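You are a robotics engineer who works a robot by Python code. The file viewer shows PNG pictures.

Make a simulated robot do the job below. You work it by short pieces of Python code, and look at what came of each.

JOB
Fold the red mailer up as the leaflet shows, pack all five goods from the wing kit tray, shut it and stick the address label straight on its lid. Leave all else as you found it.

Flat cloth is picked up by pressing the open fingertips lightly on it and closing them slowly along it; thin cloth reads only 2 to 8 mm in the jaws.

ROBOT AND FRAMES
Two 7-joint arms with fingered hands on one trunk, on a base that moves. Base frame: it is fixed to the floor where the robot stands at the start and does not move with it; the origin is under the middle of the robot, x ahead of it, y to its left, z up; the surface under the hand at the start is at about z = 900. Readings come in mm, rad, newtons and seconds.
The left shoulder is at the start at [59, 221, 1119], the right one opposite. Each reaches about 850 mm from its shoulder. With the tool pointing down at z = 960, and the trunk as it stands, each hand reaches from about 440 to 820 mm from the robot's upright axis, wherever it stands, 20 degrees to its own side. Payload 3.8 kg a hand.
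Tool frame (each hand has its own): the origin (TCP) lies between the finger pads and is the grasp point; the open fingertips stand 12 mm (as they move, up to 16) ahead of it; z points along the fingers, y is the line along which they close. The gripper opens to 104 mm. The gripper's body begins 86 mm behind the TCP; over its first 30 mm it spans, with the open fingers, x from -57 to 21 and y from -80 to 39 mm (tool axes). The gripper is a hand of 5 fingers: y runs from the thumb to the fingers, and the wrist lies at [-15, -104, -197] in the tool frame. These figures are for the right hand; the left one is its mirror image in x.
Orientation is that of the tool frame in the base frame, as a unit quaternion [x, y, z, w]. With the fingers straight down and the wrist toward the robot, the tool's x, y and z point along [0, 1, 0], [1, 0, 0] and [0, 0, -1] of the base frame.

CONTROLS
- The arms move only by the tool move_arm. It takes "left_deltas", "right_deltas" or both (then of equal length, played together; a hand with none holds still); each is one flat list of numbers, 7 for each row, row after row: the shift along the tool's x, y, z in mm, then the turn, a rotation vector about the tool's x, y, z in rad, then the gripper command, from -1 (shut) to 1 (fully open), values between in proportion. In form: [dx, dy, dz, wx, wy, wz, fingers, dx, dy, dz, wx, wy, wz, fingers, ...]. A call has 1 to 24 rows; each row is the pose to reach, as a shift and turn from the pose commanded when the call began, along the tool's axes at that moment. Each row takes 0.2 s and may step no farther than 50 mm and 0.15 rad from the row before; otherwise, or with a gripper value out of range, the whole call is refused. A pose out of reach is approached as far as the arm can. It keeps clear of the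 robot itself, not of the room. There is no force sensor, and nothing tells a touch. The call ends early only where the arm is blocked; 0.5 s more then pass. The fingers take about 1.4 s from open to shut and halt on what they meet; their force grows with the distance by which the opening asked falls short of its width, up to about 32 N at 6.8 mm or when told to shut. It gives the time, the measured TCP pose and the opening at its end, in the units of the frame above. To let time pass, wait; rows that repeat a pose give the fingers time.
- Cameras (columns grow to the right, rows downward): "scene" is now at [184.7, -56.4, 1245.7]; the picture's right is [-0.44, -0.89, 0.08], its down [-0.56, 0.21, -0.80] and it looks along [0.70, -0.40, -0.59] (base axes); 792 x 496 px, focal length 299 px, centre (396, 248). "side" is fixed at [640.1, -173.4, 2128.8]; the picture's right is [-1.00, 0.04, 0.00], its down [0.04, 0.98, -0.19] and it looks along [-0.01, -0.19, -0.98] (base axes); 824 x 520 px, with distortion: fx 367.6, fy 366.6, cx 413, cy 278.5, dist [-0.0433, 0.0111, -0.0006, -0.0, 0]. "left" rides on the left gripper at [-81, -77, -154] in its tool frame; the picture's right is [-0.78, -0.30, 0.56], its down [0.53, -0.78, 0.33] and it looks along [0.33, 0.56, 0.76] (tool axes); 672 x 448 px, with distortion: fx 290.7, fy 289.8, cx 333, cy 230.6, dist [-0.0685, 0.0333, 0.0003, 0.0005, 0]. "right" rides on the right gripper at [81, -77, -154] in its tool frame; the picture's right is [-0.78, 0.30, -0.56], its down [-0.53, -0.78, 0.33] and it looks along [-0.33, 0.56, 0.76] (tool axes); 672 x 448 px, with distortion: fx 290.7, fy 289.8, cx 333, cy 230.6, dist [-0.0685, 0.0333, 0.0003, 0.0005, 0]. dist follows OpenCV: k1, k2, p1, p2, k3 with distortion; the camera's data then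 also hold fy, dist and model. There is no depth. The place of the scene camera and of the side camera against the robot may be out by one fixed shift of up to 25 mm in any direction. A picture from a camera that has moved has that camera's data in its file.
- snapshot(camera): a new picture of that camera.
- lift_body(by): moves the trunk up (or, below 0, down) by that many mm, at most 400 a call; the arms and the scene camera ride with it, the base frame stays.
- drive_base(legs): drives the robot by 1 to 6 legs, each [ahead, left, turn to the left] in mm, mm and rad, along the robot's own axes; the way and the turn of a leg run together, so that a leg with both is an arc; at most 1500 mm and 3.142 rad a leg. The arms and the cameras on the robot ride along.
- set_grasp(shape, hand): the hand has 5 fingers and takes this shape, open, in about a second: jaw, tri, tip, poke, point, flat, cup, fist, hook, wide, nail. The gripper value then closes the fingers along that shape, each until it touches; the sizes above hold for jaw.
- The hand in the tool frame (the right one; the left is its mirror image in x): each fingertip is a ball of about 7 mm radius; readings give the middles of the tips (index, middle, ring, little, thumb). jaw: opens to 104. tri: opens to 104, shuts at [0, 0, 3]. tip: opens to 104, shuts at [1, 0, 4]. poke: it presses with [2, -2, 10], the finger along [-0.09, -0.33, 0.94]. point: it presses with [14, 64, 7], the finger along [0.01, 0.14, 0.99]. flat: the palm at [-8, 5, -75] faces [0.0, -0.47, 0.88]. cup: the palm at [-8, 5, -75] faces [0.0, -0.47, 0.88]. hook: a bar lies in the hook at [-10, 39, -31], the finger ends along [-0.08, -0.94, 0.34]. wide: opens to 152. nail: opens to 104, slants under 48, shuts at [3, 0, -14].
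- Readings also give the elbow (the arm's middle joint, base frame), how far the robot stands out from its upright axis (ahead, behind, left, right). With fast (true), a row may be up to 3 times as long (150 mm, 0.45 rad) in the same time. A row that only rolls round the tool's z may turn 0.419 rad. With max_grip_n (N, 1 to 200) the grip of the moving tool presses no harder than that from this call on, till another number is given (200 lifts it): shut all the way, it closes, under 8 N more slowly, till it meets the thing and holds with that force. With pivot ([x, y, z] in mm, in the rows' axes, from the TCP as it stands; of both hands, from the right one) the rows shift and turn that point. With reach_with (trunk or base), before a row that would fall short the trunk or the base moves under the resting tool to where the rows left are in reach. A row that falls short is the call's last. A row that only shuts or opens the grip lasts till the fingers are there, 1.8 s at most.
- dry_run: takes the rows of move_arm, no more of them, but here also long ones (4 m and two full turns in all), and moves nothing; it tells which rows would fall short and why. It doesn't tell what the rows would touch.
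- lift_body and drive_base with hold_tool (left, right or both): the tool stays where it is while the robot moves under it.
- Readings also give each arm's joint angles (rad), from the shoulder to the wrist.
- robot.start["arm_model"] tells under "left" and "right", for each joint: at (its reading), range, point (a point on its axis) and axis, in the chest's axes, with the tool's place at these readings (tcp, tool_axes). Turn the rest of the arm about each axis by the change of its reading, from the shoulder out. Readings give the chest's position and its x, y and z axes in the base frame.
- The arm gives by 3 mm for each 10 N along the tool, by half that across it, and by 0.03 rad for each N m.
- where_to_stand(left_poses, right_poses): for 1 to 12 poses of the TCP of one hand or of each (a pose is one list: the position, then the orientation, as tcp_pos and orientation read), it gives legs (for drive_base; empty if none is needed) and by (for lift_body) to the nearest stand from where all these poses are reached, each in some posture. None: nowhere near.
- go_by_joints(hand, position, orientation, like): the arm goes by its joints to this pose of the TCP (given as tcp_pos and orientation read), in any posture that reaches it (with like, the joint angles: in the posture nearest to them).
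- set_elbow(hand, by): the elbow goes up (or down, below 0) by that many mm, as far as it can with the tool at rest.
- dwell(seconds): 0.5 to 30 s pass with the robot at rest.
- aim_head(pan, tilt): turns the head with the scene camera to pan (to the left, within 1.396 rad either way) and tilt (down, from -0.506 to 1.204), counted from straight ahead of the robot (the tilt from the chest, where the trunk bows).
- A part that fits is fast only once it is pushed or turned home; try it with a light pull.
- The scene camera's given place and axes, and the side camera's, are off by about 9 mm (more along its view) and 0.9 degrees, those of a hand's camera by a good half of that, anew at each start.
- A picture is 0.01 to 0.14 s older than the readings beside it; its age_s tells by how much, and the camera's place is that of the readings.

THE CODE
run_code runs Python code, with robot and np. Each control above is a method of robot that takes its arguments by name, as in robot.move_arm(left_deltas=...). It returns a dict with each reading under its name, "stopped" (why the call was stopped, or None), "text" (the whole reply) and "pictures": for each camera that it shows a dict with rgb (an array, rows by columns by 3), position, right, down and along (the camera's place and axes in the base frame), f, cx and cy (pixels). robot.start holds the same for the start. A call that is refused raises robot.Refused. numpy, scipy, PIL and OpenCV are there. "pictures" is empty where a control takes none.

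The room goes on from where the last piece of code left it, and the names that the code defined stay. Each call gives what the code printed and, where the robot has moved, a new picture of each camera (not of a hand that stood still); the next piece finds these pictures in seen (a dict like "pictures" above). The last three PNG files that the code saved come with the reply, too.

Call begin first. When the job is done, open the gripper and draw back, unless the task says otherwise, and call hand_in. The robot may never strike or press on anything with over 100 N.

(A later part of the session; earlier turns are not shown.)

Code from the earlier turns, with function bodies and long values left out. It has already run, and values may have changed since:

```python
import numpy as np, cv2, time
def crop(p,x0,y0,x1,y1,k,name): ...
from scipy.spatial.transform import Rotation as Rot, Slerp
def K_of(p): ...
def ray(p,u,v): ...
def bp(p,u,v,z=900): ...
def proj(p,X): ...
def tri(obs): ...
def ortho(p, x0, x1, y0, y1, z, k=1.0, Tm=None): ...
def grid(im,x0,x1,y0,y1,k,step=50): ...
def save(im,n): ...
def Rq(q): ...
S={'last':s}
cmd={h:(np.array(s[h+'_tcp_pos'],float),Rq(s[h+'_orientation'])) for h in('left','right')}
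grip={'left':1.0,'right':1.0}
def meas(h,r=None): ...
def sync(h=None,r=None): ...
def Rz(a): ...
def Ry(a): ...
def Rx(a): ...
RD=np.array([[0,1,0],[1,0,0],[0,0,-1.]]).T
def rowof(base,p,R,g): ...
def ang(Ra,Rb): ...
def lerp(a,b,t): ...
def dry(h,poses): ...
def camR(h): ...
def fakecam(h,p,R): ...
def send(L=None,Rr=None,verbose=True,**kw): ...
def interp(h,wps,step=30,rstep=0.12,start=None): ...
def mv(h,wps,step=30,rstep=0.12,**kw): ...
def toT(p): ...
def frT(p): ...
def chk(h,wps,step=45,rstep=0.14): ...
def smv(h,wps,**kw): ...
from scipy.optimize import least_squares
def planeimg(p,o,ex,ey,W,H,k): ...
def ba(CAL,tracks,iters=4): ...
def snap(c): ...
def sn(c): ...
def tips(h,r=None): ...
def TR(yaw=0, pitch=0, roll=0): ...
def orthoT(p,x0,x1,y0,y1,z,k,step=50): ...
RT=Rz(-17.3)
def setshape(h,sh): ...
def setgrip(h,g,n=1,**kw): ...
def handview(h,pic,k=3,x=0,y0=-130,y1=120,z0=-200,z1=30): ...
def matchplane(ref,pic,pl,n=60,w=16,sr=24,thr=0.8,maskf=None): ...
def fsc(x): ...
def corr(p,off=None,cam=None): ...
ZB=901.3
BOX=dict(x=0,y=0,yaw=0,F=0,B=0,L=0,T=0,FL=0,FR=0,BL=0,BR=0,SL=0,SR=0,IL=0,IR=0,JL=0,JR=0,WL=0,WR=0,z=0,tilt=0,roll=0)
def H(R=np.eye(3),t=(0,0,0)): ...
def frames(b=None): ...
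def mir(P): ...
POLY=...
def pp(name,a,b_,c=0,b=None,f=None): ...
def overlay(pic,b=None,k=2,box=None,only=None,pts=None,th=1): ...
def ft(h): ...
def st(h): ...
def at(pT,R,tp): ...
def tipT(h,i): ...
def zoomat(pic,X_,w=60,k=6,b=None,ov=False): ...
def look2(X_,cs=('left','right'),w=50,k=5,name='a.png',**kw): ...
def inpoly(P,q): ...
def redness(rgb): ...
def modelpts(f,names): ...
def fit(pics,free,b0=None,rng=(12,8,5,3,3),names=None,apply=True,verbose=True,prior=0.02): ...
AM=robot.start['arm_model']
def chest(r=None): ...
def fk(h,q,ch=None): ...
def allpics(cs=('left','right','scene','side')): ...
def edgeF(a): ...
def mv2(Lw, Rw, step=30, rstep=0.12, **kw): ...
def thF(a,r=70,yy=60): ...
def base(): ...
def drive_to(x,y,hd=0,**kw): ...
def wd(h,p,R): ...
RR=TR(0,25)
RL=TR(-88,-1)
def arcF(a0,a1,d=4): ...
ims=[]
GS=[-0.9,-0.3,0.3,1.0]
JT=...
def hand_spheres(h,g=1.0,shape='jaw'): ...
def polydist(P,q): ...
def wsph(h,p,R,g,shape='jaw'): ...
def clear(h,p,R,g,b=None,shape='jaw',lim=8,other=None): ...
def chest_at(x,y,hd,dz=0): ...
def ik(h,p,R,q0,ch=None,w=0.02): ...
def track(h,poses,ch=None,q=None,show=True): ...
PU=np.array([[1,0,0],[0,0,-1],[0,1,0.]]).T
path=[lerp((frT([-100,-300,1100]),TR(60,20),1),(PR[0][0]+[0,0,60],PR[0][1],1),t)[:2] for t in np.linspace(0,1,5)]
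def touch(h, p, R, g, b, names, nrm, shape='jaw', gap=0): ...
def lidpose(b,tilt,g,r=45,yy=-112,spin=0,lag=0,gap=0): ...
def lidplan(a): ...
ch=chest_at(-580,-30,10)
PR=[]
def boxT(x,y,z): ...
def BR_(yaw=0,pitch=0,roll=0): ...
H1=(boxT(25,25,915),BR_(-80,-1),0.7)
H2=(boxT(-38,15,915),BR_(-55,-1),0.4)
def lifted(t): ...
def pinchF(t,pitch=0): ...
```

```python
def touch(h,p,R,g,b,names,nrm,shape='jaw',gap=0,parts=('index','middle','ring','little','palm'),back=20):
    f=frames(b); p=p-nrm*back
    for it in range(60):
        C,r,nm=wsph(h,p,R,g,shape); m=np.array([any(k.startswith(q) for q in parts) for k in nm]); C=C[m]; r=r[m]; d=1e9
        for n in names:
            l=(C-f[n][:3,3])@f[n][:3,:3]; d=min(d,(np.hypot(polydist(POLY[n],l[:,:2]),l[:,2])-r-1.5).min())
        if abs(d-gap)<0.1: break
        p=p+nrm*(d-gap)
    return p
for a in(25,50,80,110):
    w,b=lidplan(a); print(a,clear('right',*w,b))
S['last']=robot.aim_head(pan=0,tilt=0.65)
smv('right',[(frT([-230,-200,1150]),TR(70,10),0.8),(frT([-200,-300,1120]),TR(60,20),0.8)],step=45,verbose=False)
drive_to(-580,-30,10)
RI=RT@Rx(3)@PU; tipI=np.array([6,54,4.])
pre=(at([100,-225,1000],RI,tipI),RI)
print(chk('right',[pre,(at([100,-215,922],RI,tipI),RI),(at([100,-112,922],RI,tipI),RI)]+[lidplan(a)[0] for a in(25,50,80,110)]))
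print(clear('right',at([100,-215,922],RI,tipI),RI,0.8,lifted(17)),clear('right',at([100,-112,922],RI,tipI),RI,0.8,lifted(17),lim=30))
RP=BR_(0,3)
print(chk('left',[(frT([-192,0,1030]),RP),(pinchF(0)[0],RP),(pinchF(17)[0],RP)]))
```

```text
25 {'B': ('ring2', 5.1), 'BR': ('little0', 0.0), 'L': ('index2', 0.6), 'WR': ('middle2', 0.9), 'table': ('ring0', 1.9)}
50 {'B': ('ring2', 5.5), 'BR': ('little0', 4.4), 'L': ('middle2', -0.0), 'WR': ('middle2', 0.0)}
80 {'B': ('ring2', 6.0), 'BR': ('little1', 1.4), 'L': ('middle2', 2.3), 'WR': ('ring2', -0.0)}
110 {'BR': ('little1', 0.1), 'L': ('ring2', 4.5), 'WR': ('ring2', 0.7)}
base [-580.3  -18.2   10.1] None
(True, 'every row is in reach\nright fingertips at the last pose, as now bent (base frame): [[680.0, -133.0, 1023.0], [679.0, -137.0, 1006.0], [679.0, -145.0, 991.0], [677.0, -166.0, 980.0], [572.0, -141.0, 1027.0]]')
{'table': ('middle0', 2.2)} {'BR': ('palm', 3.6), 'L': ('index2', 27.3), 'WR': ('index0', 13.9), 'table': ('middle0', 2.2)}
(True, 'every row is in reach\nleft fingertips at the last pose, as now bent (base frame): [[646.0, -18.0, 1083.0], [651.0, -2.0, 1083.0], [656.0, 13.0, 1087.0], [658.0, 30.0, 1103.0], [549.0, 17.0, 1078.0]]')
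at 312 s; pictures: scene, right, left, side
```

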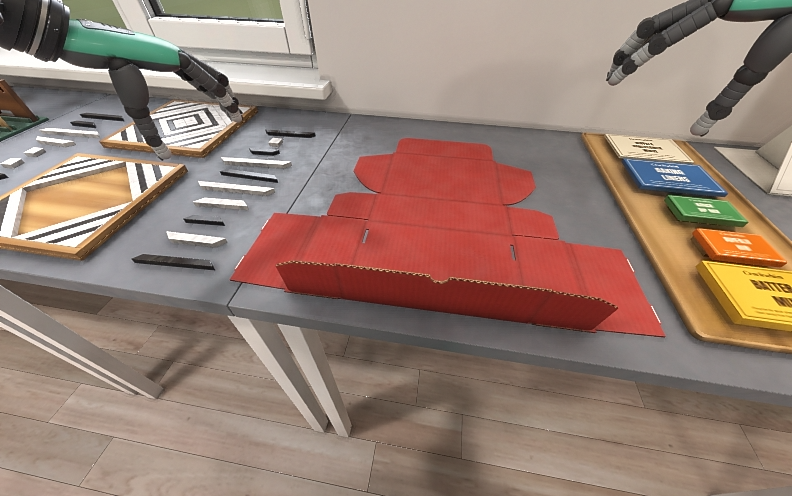

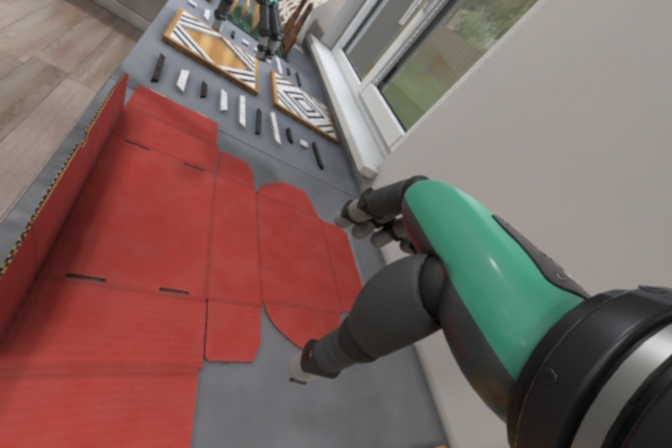

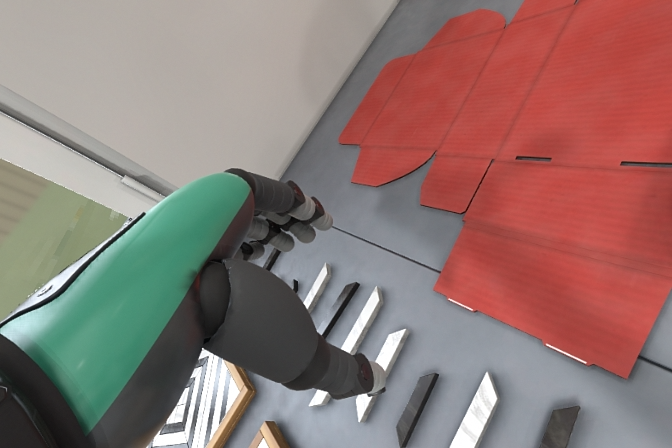

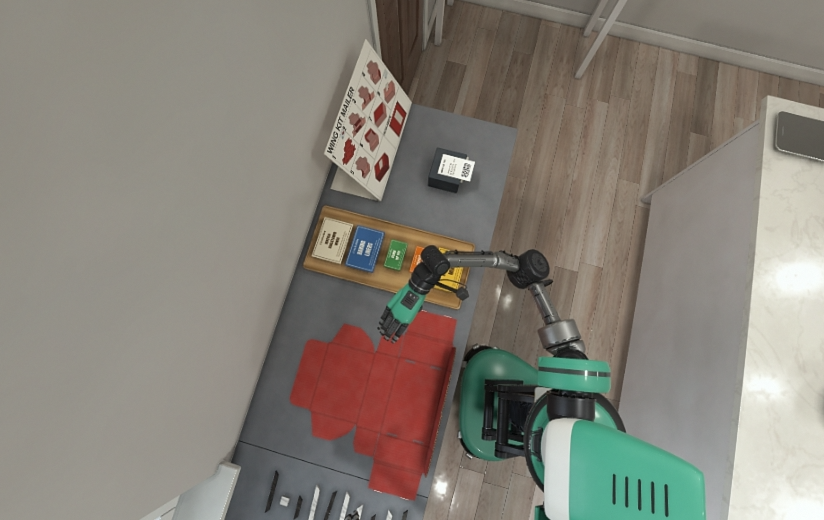

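```python
SHAPE={'left':'jaw','right':'jaw'}
_setshape=setshape
def setshape(h,sh):
    r=_setshape(h,sh); SHAPE[h]=sh; return r
def pathclear(h,wps,b=None,lim=8,useother=True):
    o='left' if h=='right' else 'right'; worst={}
    for p,R,g in interp(h,wps,step=12,rstep=0.08):
        for k,v in clear(h,p,R,g,b,SHAPE[h],lim,other=(*cmd[o],grip[o],SHAPE[o]) if useother else None).items():
            if k not in worst or v[-1]<worst[k][-1]: worst[k]=v
    return worst
def go(h,wps,ok=(),lim=4,b=None,verbose=False,**kw):
    w=pathclear(h,wps,b,lim)
    bad={k:v for k,v in w.items() if k not in ok and not(k=='hand' and v[-1]>8) and not (k=='wall' and v[-1]>10)}
    if bad: print('TOO CLOSE',bad); raise RuntimeError('clearance')
    return smv(h,wps,verbose=verbose,**kw)
fit(allpics(),['x','y','yaw','F'])
S['last']=robot.aim_head(pan=-0.17,tilt=0.7)
go('right',[(at([60,-230,1060],RI,tipI),RI,0.8),(at([106,-218,960],RI,tipI),RI,0.8)],step=40)
go('right',[(at([106,-218,925],RI,tipI),RI,0.8)],step=15,lim=2,verbose=True)
RP=BR_(0,3)
go('left',[(frT([-192,60,1060]),RP,0)],step=40)
setshape('left','tri'); setgrip('left',-0.1,verbose=False)
go('left',[(pinchF(0)[0]+[0,0,90],RP),(pinchF(0)[0],RP)],step=25,verbose=True)
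setgrip('left',-1,n=2,max_grip_n=15); print(ft('left').tolist())
```

```text
{'x': -107.0, 'y': 0.6, 'yaw': 1.0, 'F': 86.1} n 1723 med 0.49
right at [ 102.6 -227.5  976. ] err [ 2.6 -2.7 -2.7] rot [-0.  -0.1  0.1] w 94.3
TOO CLOSE {'F': ('ring1', -2.0)}
Traceback (most recent call last):
  File "code44", line 24, in <module>
    go('left',[(pinchF(0)[0]+[0,0,90],RP),(pinchF(0)[0],RP)],step=25,verbose=True)
    ~~^^^^^^^^^^^^^^^^^^^^^^^^^^^^^^^^^^^^^^^^^^^^^^^^^^^^^^^^^^^^^^^^^^^^^^^^^^^^
  File "code44", line 15, in go
    if bad: print('TOO CLOSE',bad); raise RuntimeError('clearance')
                                    ^^^^^^^^^^^^^^^^^^^^^^^^^^^^^^^
RuntimeError: clearance
at 327 s; pictures: scene, right, left, side
```

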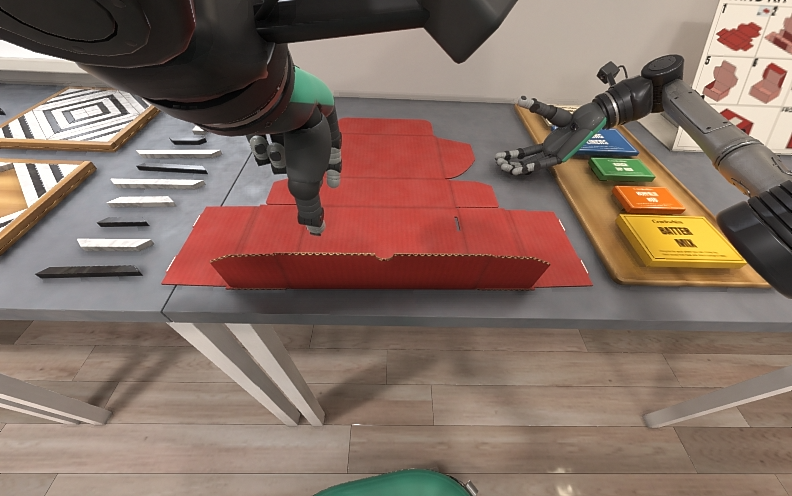

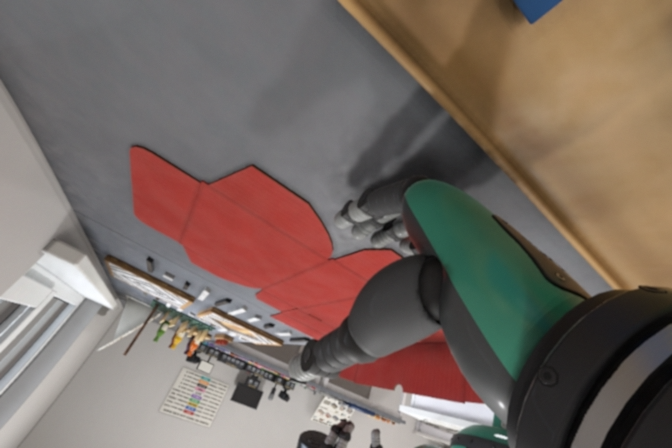

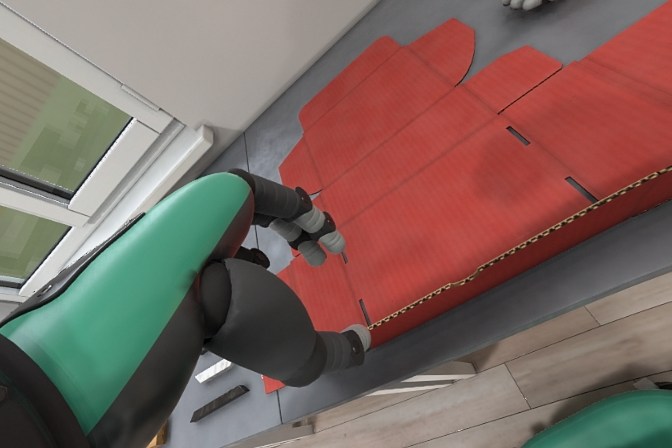

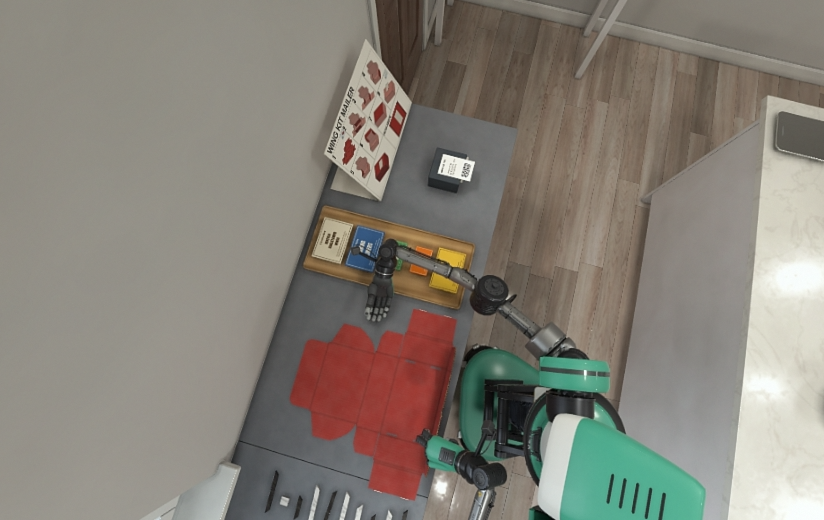

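```python
setshape('left','jaw'); setgrip('left',-0.3,verbose=False)
pF=pinchF(0)[0]+RT@np.array([0,-4,0])
go('left',[(pF+[0,0,90],RP),(pF,RP)],step=25,verbose=True)
setgrip('left',-1,n=2,max_grip_n=15); print(ft('left').tolist())
mv('left',[(pinchF(t)[0]+RT@np.array([0,-4,0]),RP) for t in(1,3,6)],step=10)
pics=allpics(); b=fit(pics,['x','y','yaw','F','tilt','z','roll','B','L'],b0=lifted(6),apply=False)
save(overlay(pics[2],b,k=2.5,box=(140,70,640,330)),'a.png')
```

```text
left at [-189.5   -6.9  947.1] err [ 2.3 -2.  -2.1] rot [ 0.2 -0.2 -0.1] w 37.5
left at [-189.1   -5.6  946.5] err [ 2.7 -0.7 -2.7] rot [ 0.2 -0.2 -0.2] w 0.4
[[-5.3, 3.9, 3.3], [9.7, 4.3, 3.8], [28.4, 4.0, -0.3], [43.0, 2.1, -11.9], [-0.3, -8.0, 2.9]]
left at [-182.    -6.1  994.8] err [ 2.1 -1.3 -4.4] rot [ 0.3 -0.1 -0.1] w 0.3
{'x': -103.3, 'y': 7.6, 'yaw': 5.4, 'F': 80.6, 'tilt': 7.0, 'z': 39.8, 'roll': 0.2, 'B': 0.6, 'L': 2.0} n 1692 med 0.5
at 336 s; pictures: scene, left, side, a.png
```

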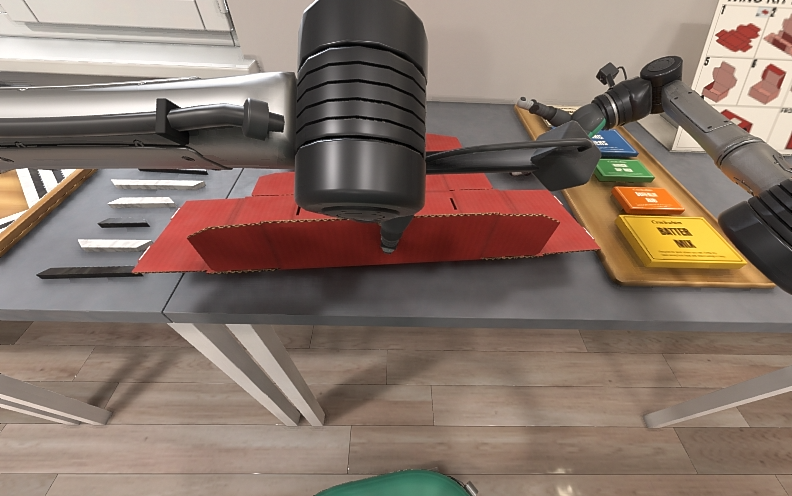

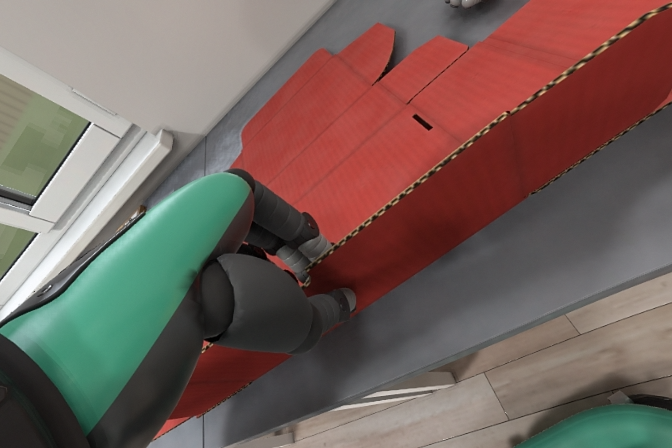

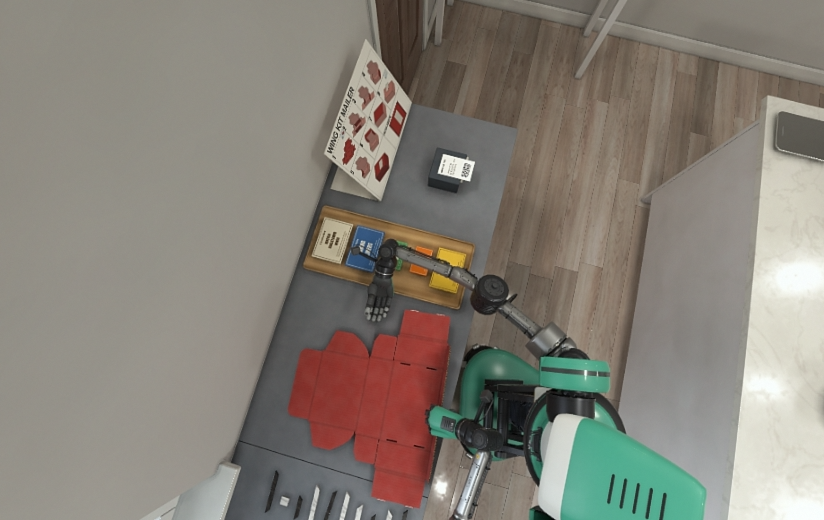

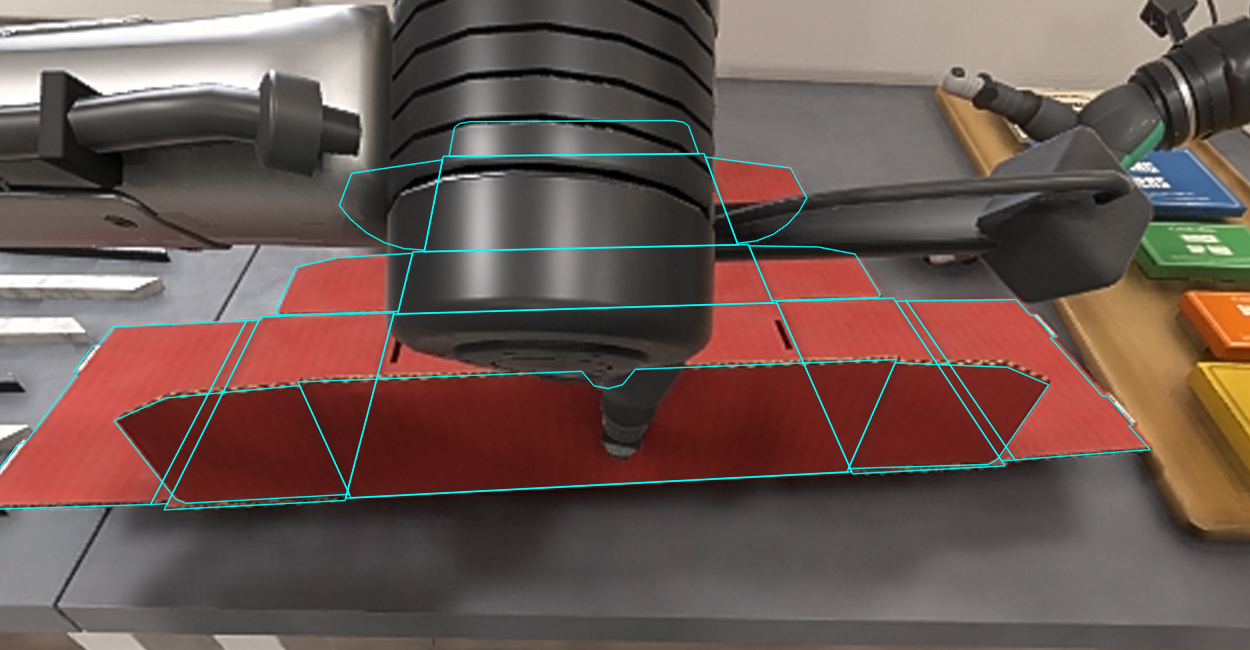

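```python
RP2=TR(1-5.2,3)
mv('left',[(pinchF(6)[0]+RT@np.array([0,-4,0]),RP2)],rstep=0.02,verbose=False)
wps=[(pinchF(t)[0]+RT@np.array([0,-4,0]),TR(-4.2,3-(t-6)*0.7)) for t in(9,12,15,18)]
smv('left',wps,step=10)
pics=allpics(); b=fit(pics,['x','y','yaw','F','tilt','z','roll','B','L','T'],b0={**lifted(18),'yaw':0,'tilt':20,'L':2,'B':1,'z':118,'F':80},apply=False,rng=(25,16,12,8,5,3))
save(overlay(pics[1],b,k=1.6),'a.png')
print(clear('right',at([106,-112,925],RI,tipI),RI,0.8,b,lim=40))
```

```text
left at [-150.5   -4.8 1092.6] err [ 3.  -0.2 -3. ] rot [ 0.1 -0.2 -0. ] w 0.2
{'x': -85.0, 'y': 7.6, 'yaw': 5.9, 'F': 80.0, 'tilt': 19.6, 'z': 121.2, 'roll': 0.2, 'B': 0.4, 'L': 3.3, 'T': -0.1} n 1630 med 0.48
{'B': ('middle2', 37.4), 'BR': ('palm', 17.8), 'L': ('index2', 33.5), 'WR': ('index0', 23.6), 'IR': ('palm', 33.5), 'table': ('middle0', 5.2)}
at 340 s; pictures: scene, left, side, a.png
```

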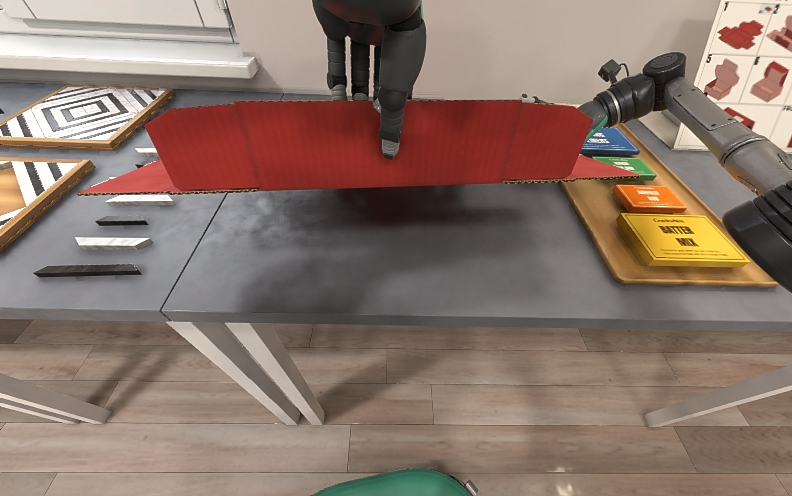

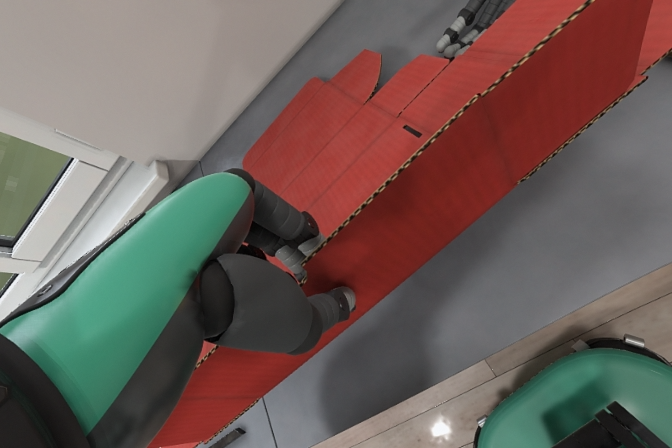

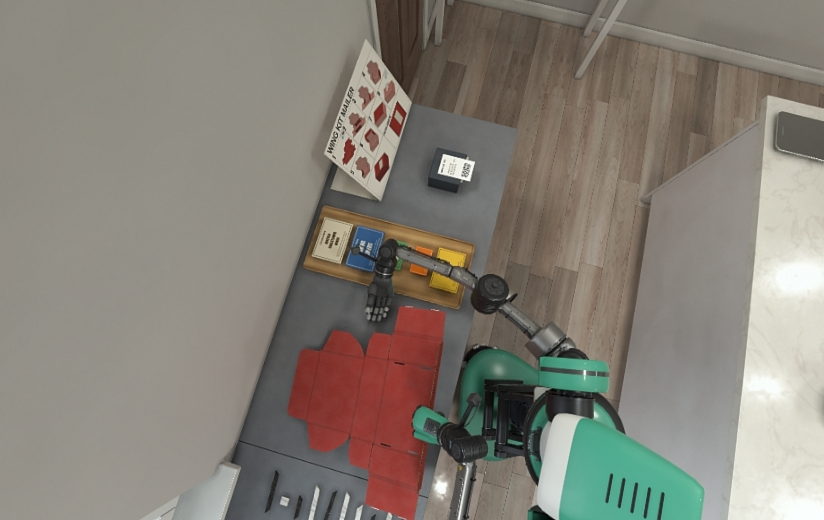

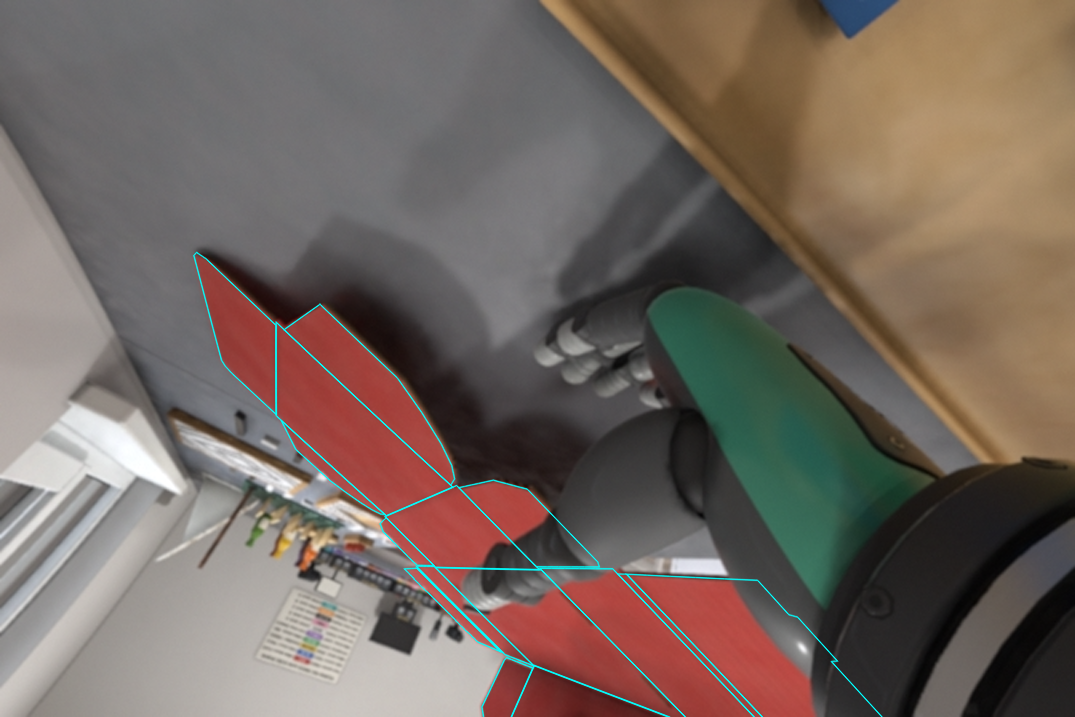

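```python
bl=b
BOX.update(x=-107,y=7,yaw=5.5,F=86)
w25,b25=lidplan(25)
pin=toT(pp('L',45,-112,0,b=bl)); print(pin,toT(w25[0]+w25[1]@np.array([6,48,4])))
RI2=RT@Rz(5.5)@Rx(6)@PU
p1=at([pin[0]+10,-218,930],RI2,tipI); p2=at([pin[0],pin[1],935],RI2,tipI)
go('right',[(p1,RI2),(p2,RI2)],b=bl,step=15,verbose=True)
print(clear('right',*w25,bl,lim=30))
mv('right',[w25],step=8)
wps=[(pinchF(t)[0]*0+frT([toT(pinchF(t)[0])[0],-4.5,toT(pinchF(t)[0])[2]]),TR(-4.2,3-max(0,t-6)*0.7)) for t in(15,12,9,6,3,0.3)]
mv('left',wps,step=10)
pics=allpics(); b=fit(pics,['x','y','yaw','F','tilt','z','roll','B','L','T'],b0={'tilt':-8,'z':12,'B':2,'L':0},apply=False,rng=(25,16,12,8,5,3))
save(overlay(pics[1],b,k=1.6),'a.png')
```

```text
[121.926 -83.649 955.973] [ 99.541 -85.472 945.887]
TOO CLOSE {'WR': ('index0', -0.5), 'BR': ('palm', 1.2)}
Traceback (most recent call last):
  File "code47", line 8, in <module>
    go('right',[(p1,RI2),(p2,RI2)],b=bl,step=15,verbose=True)
    ~~^^^^^^^^^^^^^^^^^^^^^^^^^^^^^^^^^^^^^^^^^^^^^^^^^^^^^^^
  File "code44", line 15, in go
    if bad: print('TOO CLOSE',bad); raise RuntimeError('clearance')
                                    ^^^^^^^^^^^^^^^^^^^^^^^^^^^^^^^
RuntimeError: clearance
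at 340 s; pictures: none, as the robot has not moved
```

```python
RI2=RT@Rz(5.5)@Rx(5)@PU
p1=at([122,-218,926],RI2,tipI); p2=at([112,-86,926],RI2,tipI)
go('right',[(p1,RI2),(p2,RI2)],b=bl,step=15,verbose=True,lim=2)
w25,b25=lidplan(27); w25=(w25[0]+RT@np.array([8,0,0]),w25[1],w25[2])
print(clear('right',*w25,bl,lim=30))
mv('right',[w25],step=8)
wps=[(frT([toT(pinchF(t)[0])[0],-4.5,toT(pinchF(t)[0])[2]]),TR(-4.2,3-max(0,t-6)*0.7)) for t in(15,12,9,6,3,0.3)]
mv('left',wps,step=10)
pics=allpics(); b=fit(pics,['x','y','yaw','F','tilt','z','roll','B','L','T'],b0={'tilt':-8,'z':12,'B':2,'L':0},apply=False,rng=(25,16,12,8,5,3))
save(overlay(pics[1],b,k=1.6),'a.png')
```

```text
right hand would fall short: row 1, 2 (row 1: the arm is stretched; short by 13.0 mm and 0.07 rad; another posture of the arm reaches the last pose; with reach_with the robot looks for a place from which the rows are in reach)
right fingertips at the last pose, as now bent (base frame): [[832.0, -160.0, 925.0], [815.0, -157.0, 924.0], [798.0, -157.0, 923.0], [779.0, -171.0, 923.0], [823.0, -169.0, 1032.0]]
Traceback (most recent call last):
  File "code48", line 4, in <module>
    go('right',[(p1,RI2),(p2,RI2)],b=bl,step=15,verbose=True,lim=2)
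    ~~^^^^^^^^^^^^^^^^^^^^^^^^^^^^^^^^^^^^^^^^^^^^^^^^^^^^^^^^^^^^^
  File "code44", line 16, in go
    return smv(h,wps,verbose=verbose,**kw)
  File "code8", line 9, in smv
    if not ok: print(t); raise RuntimeError('unreachable')
                         ^^^^^^^^^^^^^^^^^^^^^^^^^^^^^^^^^
RuntimeError: unreachable
at 340 s; pictures: scene, side
```

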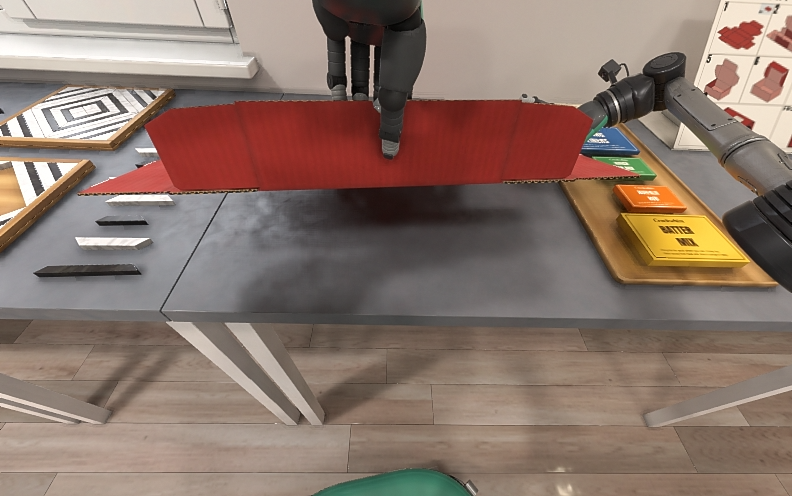

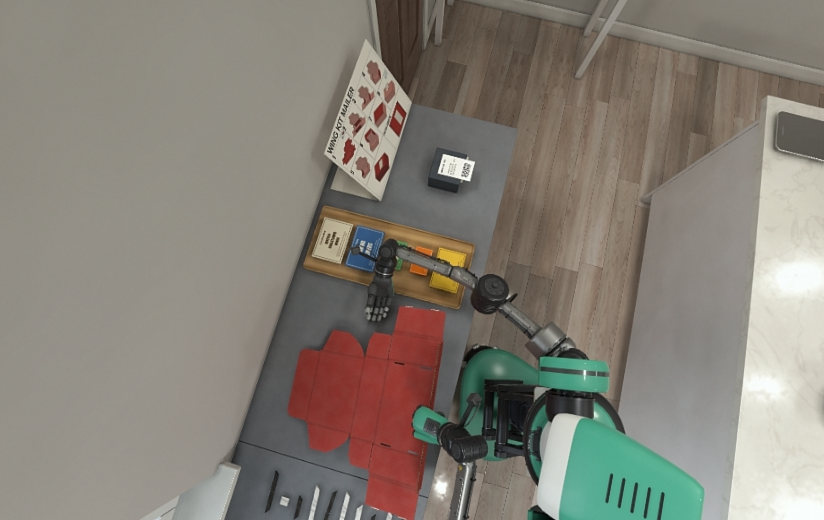

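```python
def lidplan(a):
    b={'B':a,'L':a/14}; g=np.interp(a,[15,35],[0.8,0.3])
    return (*lidpose(b,np.interp(a,[15,35],[12,20]),g,r=np.interp(a,[25,60],[46,42]),spin=np.interp(a,[30,80],[-8,13]),lag=np.interp(a,[50,110],[0,26])),g),b
print([round(wd('right',*lidplan(a)[0][:2])) for a in(25,40,55,70,90,110)])
RI2=RT@Rz(-2)@Rx(5)@PU
p1=at([110,-205,926],RI2,tipI); p2=at([112,-88,926],RI2,tipI); print(wd('right',p1,RI2),wd('right',p2,RI2))
go('right',[(p1,RI2),(p2,RI2)],b=bl,step=15,verbose=True,lim=1)
w25,b25=lidplan(27); w25=(w25[0]+RT@np.array([5,0,0]),w25[1],w25[2])
print(clear('right',*w25,bl,lim=30))
smv('right',[w25],step=8)
wps=[(frT([toT(pinchF(t)[0])[0],-4.5,toT(pinchF(t)[0])[2]]),TR(-4.2,3-max(0,t-6)*0.7)) for t in(15,12,9,6,3,0.3)]
mv('left',wps,step=10)
pics=allpics(); b=fit(pics,['x','y','yaw','F','tilt','z','roll','B','L','T'],b0={'tilt':-8,'z':12,'B':2,'L':0},apply=False,rng=(25,16,12,8,5,3))
save(overlay(pics[1],b,k=1.6),'a.png')
```

```text
[555, 545, 528, 505, 462, 420]
602.5044949814127 577.665790582666
TOO CLOSE {'BR': ('palm', -1.9)}
Traceback (most recent call last):
  File "code49", line 8, in <module>
    go('right',[(p1,RI2),(p2,RI2)],b=bl,step=15,verbose=True,lim=1)
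    ~~^^^^^^^^^^^^^^^^^^^^^^^^^^^^^^^^^^^^^^^^^^^^^^^^^^^^^^^^^^^^^
  File "code44", line 15, in go
    if bad: print('TOO CLOSE',bad); raise RuntimeError('clearance')
                                    ^^^^^^^^^^^^^^^^^^^^^^^^^^^^^^^
RuntimeError: clearance
at 340 s; pictures: none, as the robot has not moved
```

```python
RI2=RT@Rz(0)@Rx(5)@PU
p1=at([108,-195,926],RI2,tipI); p2=at([116,-93,926],RI2,tipI); print(wd('right',p1,RI2),wd('right',p2,RI2),pathclear('right',[(p1,RI2),(p2,RI2)],bl))
go('right',[(p1,RI2),(p2,RI2)],b=bl,step=15,verbose=True,lim=0)
w25,b25=lidplan(27); w25=(w25[0]+RT@np.array([8,-3,0]),w25[1],w25[2])
print(clear('right',*w25,bl,lim=30))
smv('right',[w25],step=8)
wps=[(frT([toT(pinchF(t)[0])[0],-4.5,toT(pinchF(t)[0])[2]]),TR(-4.2,3-max(0,t-6)*0.7)) for t in(15,12,9,6,3,0.3)]
mv('left',wps,step=10)
pics=allpics(); b=fit(pics,['x','y','yaw','F','tilt','z','roll','B','L','T'],b0={'tilt':-8,'z':12,'B':2,'L':0},apply=False,rng=(25,16,12,8,5,3))
save(overlay(pics[1],b,k=1.6),'a.png')
```

```text
604.8067946990241 589.7615313723956 {'table': ('middle0', 4.6), 'BR': ('palm', 3.9)}
right at [ 112.5 -101.9  979.4] err [ 2.5 -0.2 -0. ] rot [-0.   0.1  0. ] w 94.3
{'BR': ('thumb1', -0.5), 'L': ('index2', 7.9), 'WR': ('index2', 7.9), 'IR': ('flange', 12.8), 'table': ('ring0', -8.8)}
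right at [  90.  -109.   976.1] err [ 1.2 -2.3  1.6] rot [-0.6  0.1 -0.3] w 41.9
left at [-189.9   -6.   948.8] err [ 1.3 -1.5 -2.9] rot [ 0.2 -0.  -0.1] w 0.0
{'x': -103.3, 'y': 9.6, 'yaw': 5.7, 'F': 85.3, 'tilt': -8.6, 'z': 15.5, 'roll': -1.0, 'B': 2.1, 'L': 0.1, 'T': 0.4} n 1683 med 0.47
at 349 s; pictures: scene, right, left, side, a.png
```

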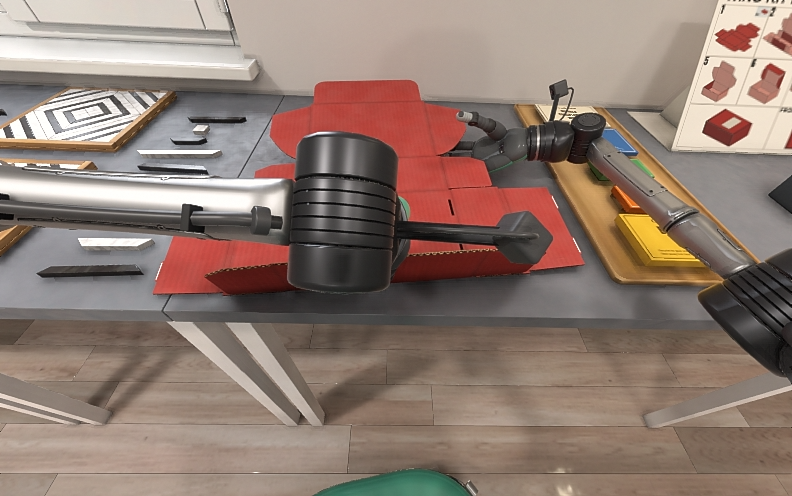

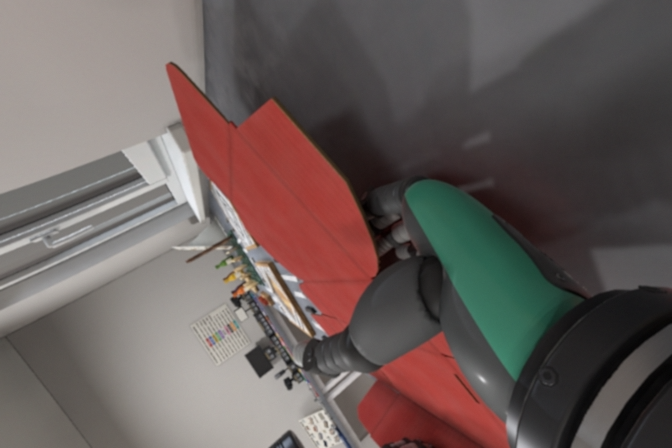

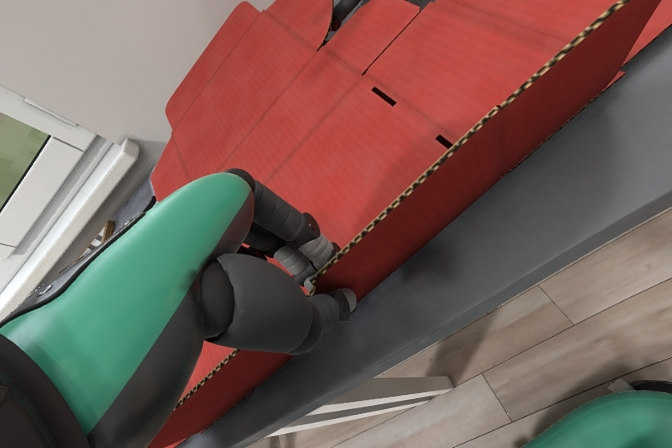

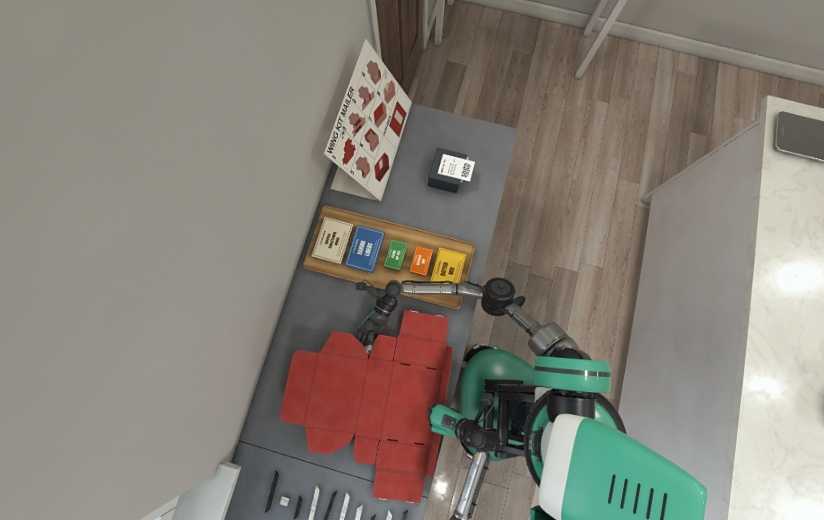

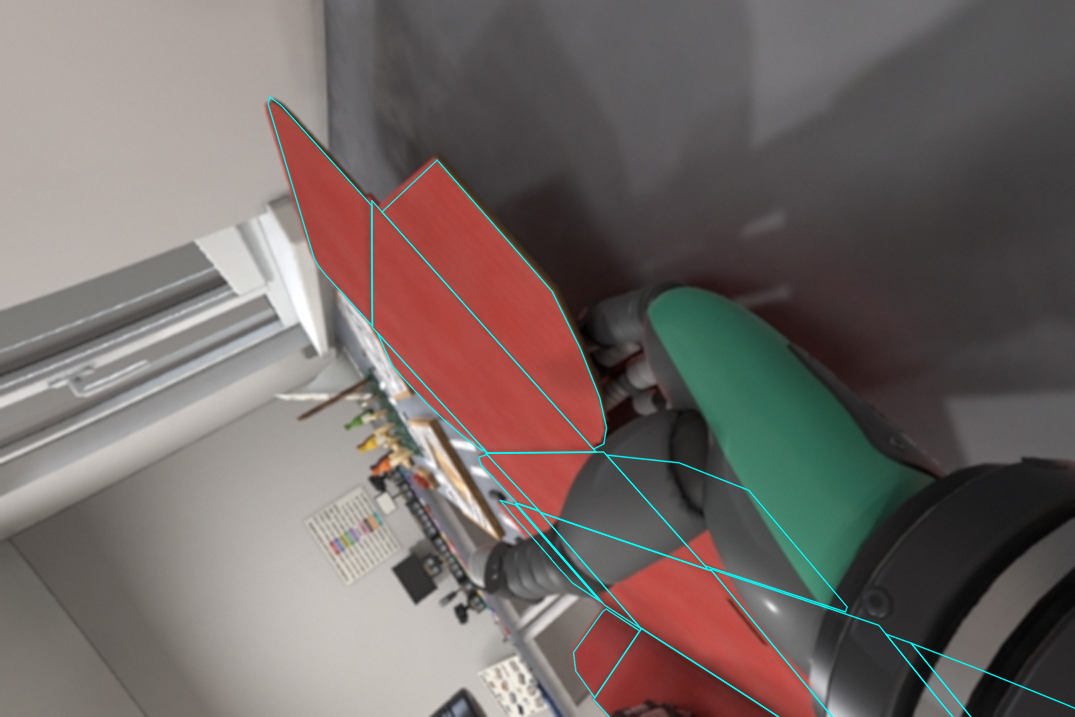

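```python
print(ft('right').tolist(),grip)
BOX.update(x=-103,y=9.6,yaw=5.7,F=86)
w32,b32=lidplan(32); print(clear('right',*w32,b32))
mv('right',[w32],step=6); print(ft('right').tolist())
setgrip('left',-0.2,max_grip_n=200,verbose=False)
mv('left',[(cmd['left'][0]+[0,0,95],None)],step=25,verbose=False)
pics=allpics(); b=fit(pics,['x','y','yaw','F','tilt','z','roll','B','L'],b0={**b,'tilt':-10.5,'z':17},apply=False,rng=(25,16,12,8,5,3))
BOX.update(x=b['x']+1.5,y=b['y'],yaw=b['yaw'])
H1=(boxT(22,15,915),BR_(-80,-1),0.7)
go('left',[(H1[0]+[0,0,120],H1[1],0.7),(H1[0]+[0,0,35],H1[1],0.7)],b=b,step=30)
mv('left',[(H1[0]-[0,0,7],H1[1])],step=6)
pics=allpics(); b=fit(pics,['x','y','yaw','F','B','L'],b0={'B':28,'L':0},rng=(25,16,12,8,5,3))
save(overlay(pics[2],k=2.5,box=(140,40,640,330)),'a.png')
```

```text
[[6.5, 47.7, 3.0], [-11.4, 44.9, 2.4], [-27.9, 46.3, 0.1], [-42.3, 47.9, -14.2], [-0.3, -47.6, 2.8]] {'left': -1.0, 'right': np.float64(0.5)}
{'BR': ('palm', 0.1), 'L': ('index2', 5.7), 'WR': ('index2', 6.0), 'table': ('palm', 3.7)}
right at [  78.2 -102.4  983.6] err [ 2.6 -0.4 -2.3] rot [-0.2  0.   0.1] w 70.9
[[6.6, 43.4, 3.4], [-11.1, 42.8, 3.8], [-27.1, 43.7, 0.5], [-42.7, 44.9, -13.6], [-0.1, -44.1, 2.8]]
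{'x': -104.1, 'y': 11.1, 'yaw': 6.1, 'F': 85.8, 'tilt': -11.9, 'z': 19.9, 'roll': -0.5, 'B': 0.3, 'L': 1.3} n 1858 med 0.48
left at [-79.4  27.9 913.4] err [ 3.  -0.4  5.4] rot [-1.1 -1.   0.1] w 88.5
{'x': -102.4, 'y': 9.8, 'yaw': 5.9, 'F': 85.7, 'B': 28.3, 'L': 2.4} n 1714 med 0.5
at 359 s; pictures: scene, right, left, side, a.png
```

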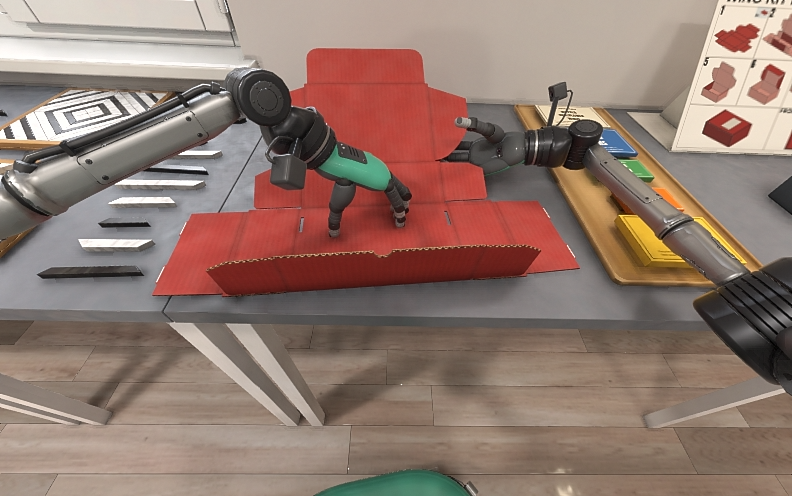

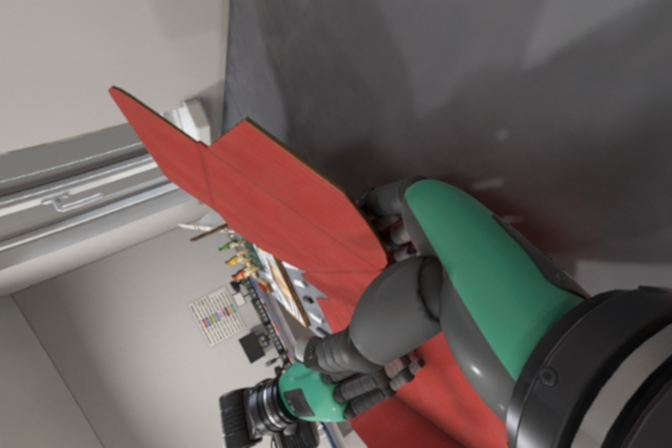

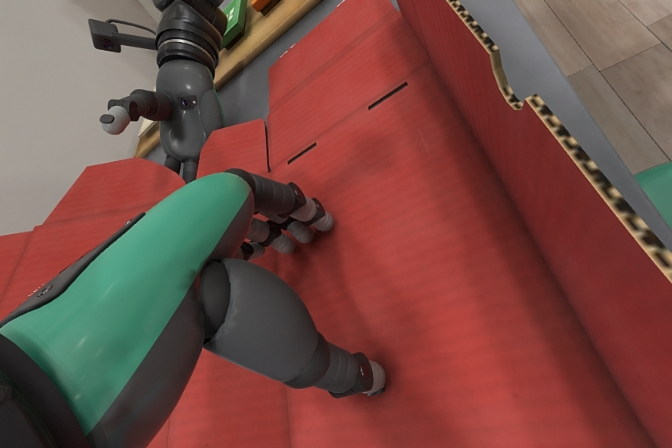

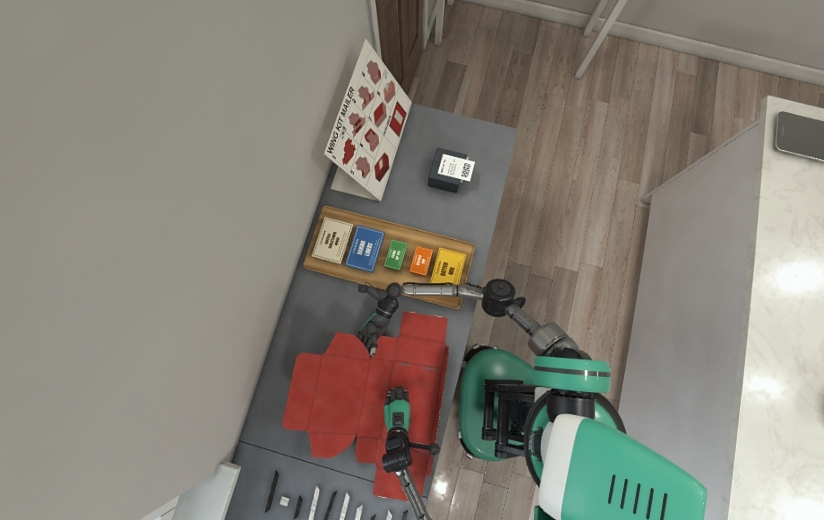

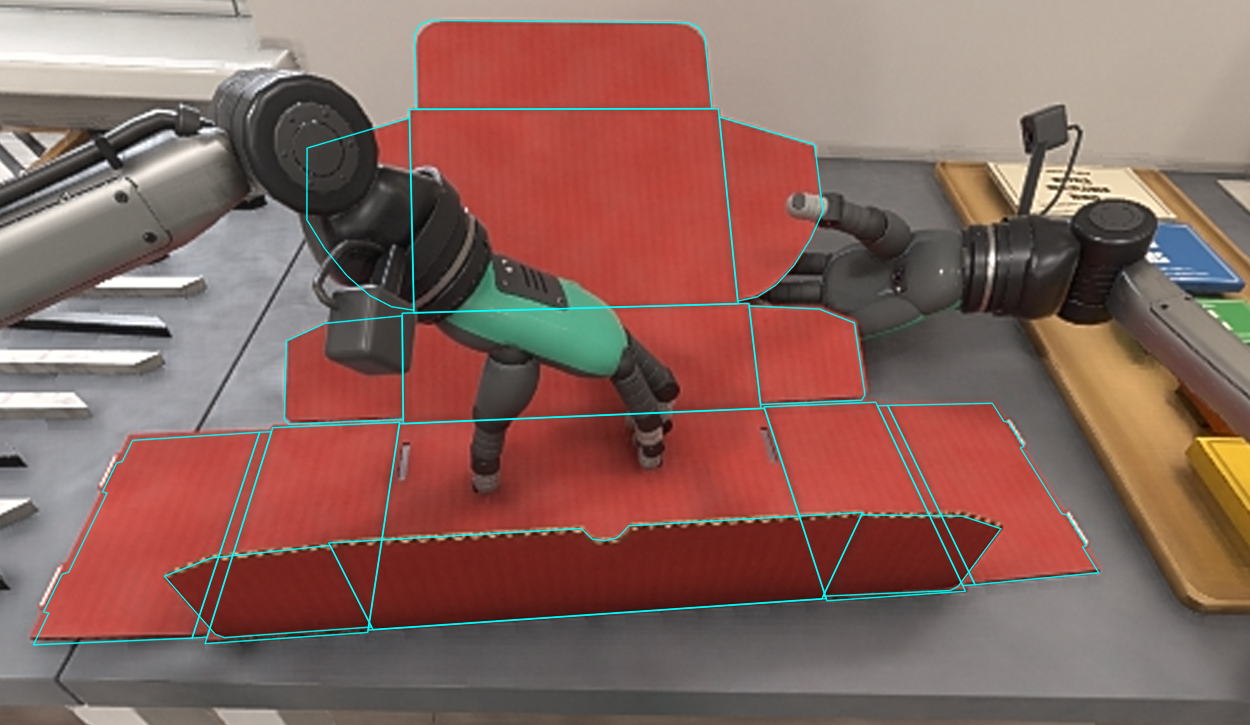

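```python
print(clear('left',*cmd['left'],0.7,lidplan(80)[1],other=lidplan(80)[0],lim=15))
wps=[lidplan(a)[0] for a in range(35,81,5)]
smv('right',wps,step=8,rstep=0.06)
print(st('left'))
pics=allpics(); b=fit(pics,['x','y','yaw','F','B','L','BR','WR'],b0={'B':78,'L':4},rng=(25,16,12,8,5,3))
save(overlay(pics[2],k=2.2,box=(140,0,640,330)),'a.png')
```

```text
{'0': ('index2', -6.7), 'B': ('little1', 3.8), 'L': ('palm', 12.4), 'table': ('index2', -3.9)}
right at [ -10.  -110.9 1029.1] err [ 2.6  1.4 -2.1] rot [ 0.1 -0.2  0.1] w 68.0
cmd [-82.3  28.4 908. ] err [ 3.  -0.2  5.8] tips [[-4.7, 52.4, 3.9], [11.1, 51.2, 4.5], [0.4, -51.2, 1.9]]
{'x': -102.2, 'y': 10.1, 'yaw': 5.9, 'F': 86.1, 'B': 79.9, 'L': 0.7, 'BR': 0.1, 'WR': -1.7} n 1900 med 0.56
at 363 s; pictures: scene, right, left, side, a.png
```

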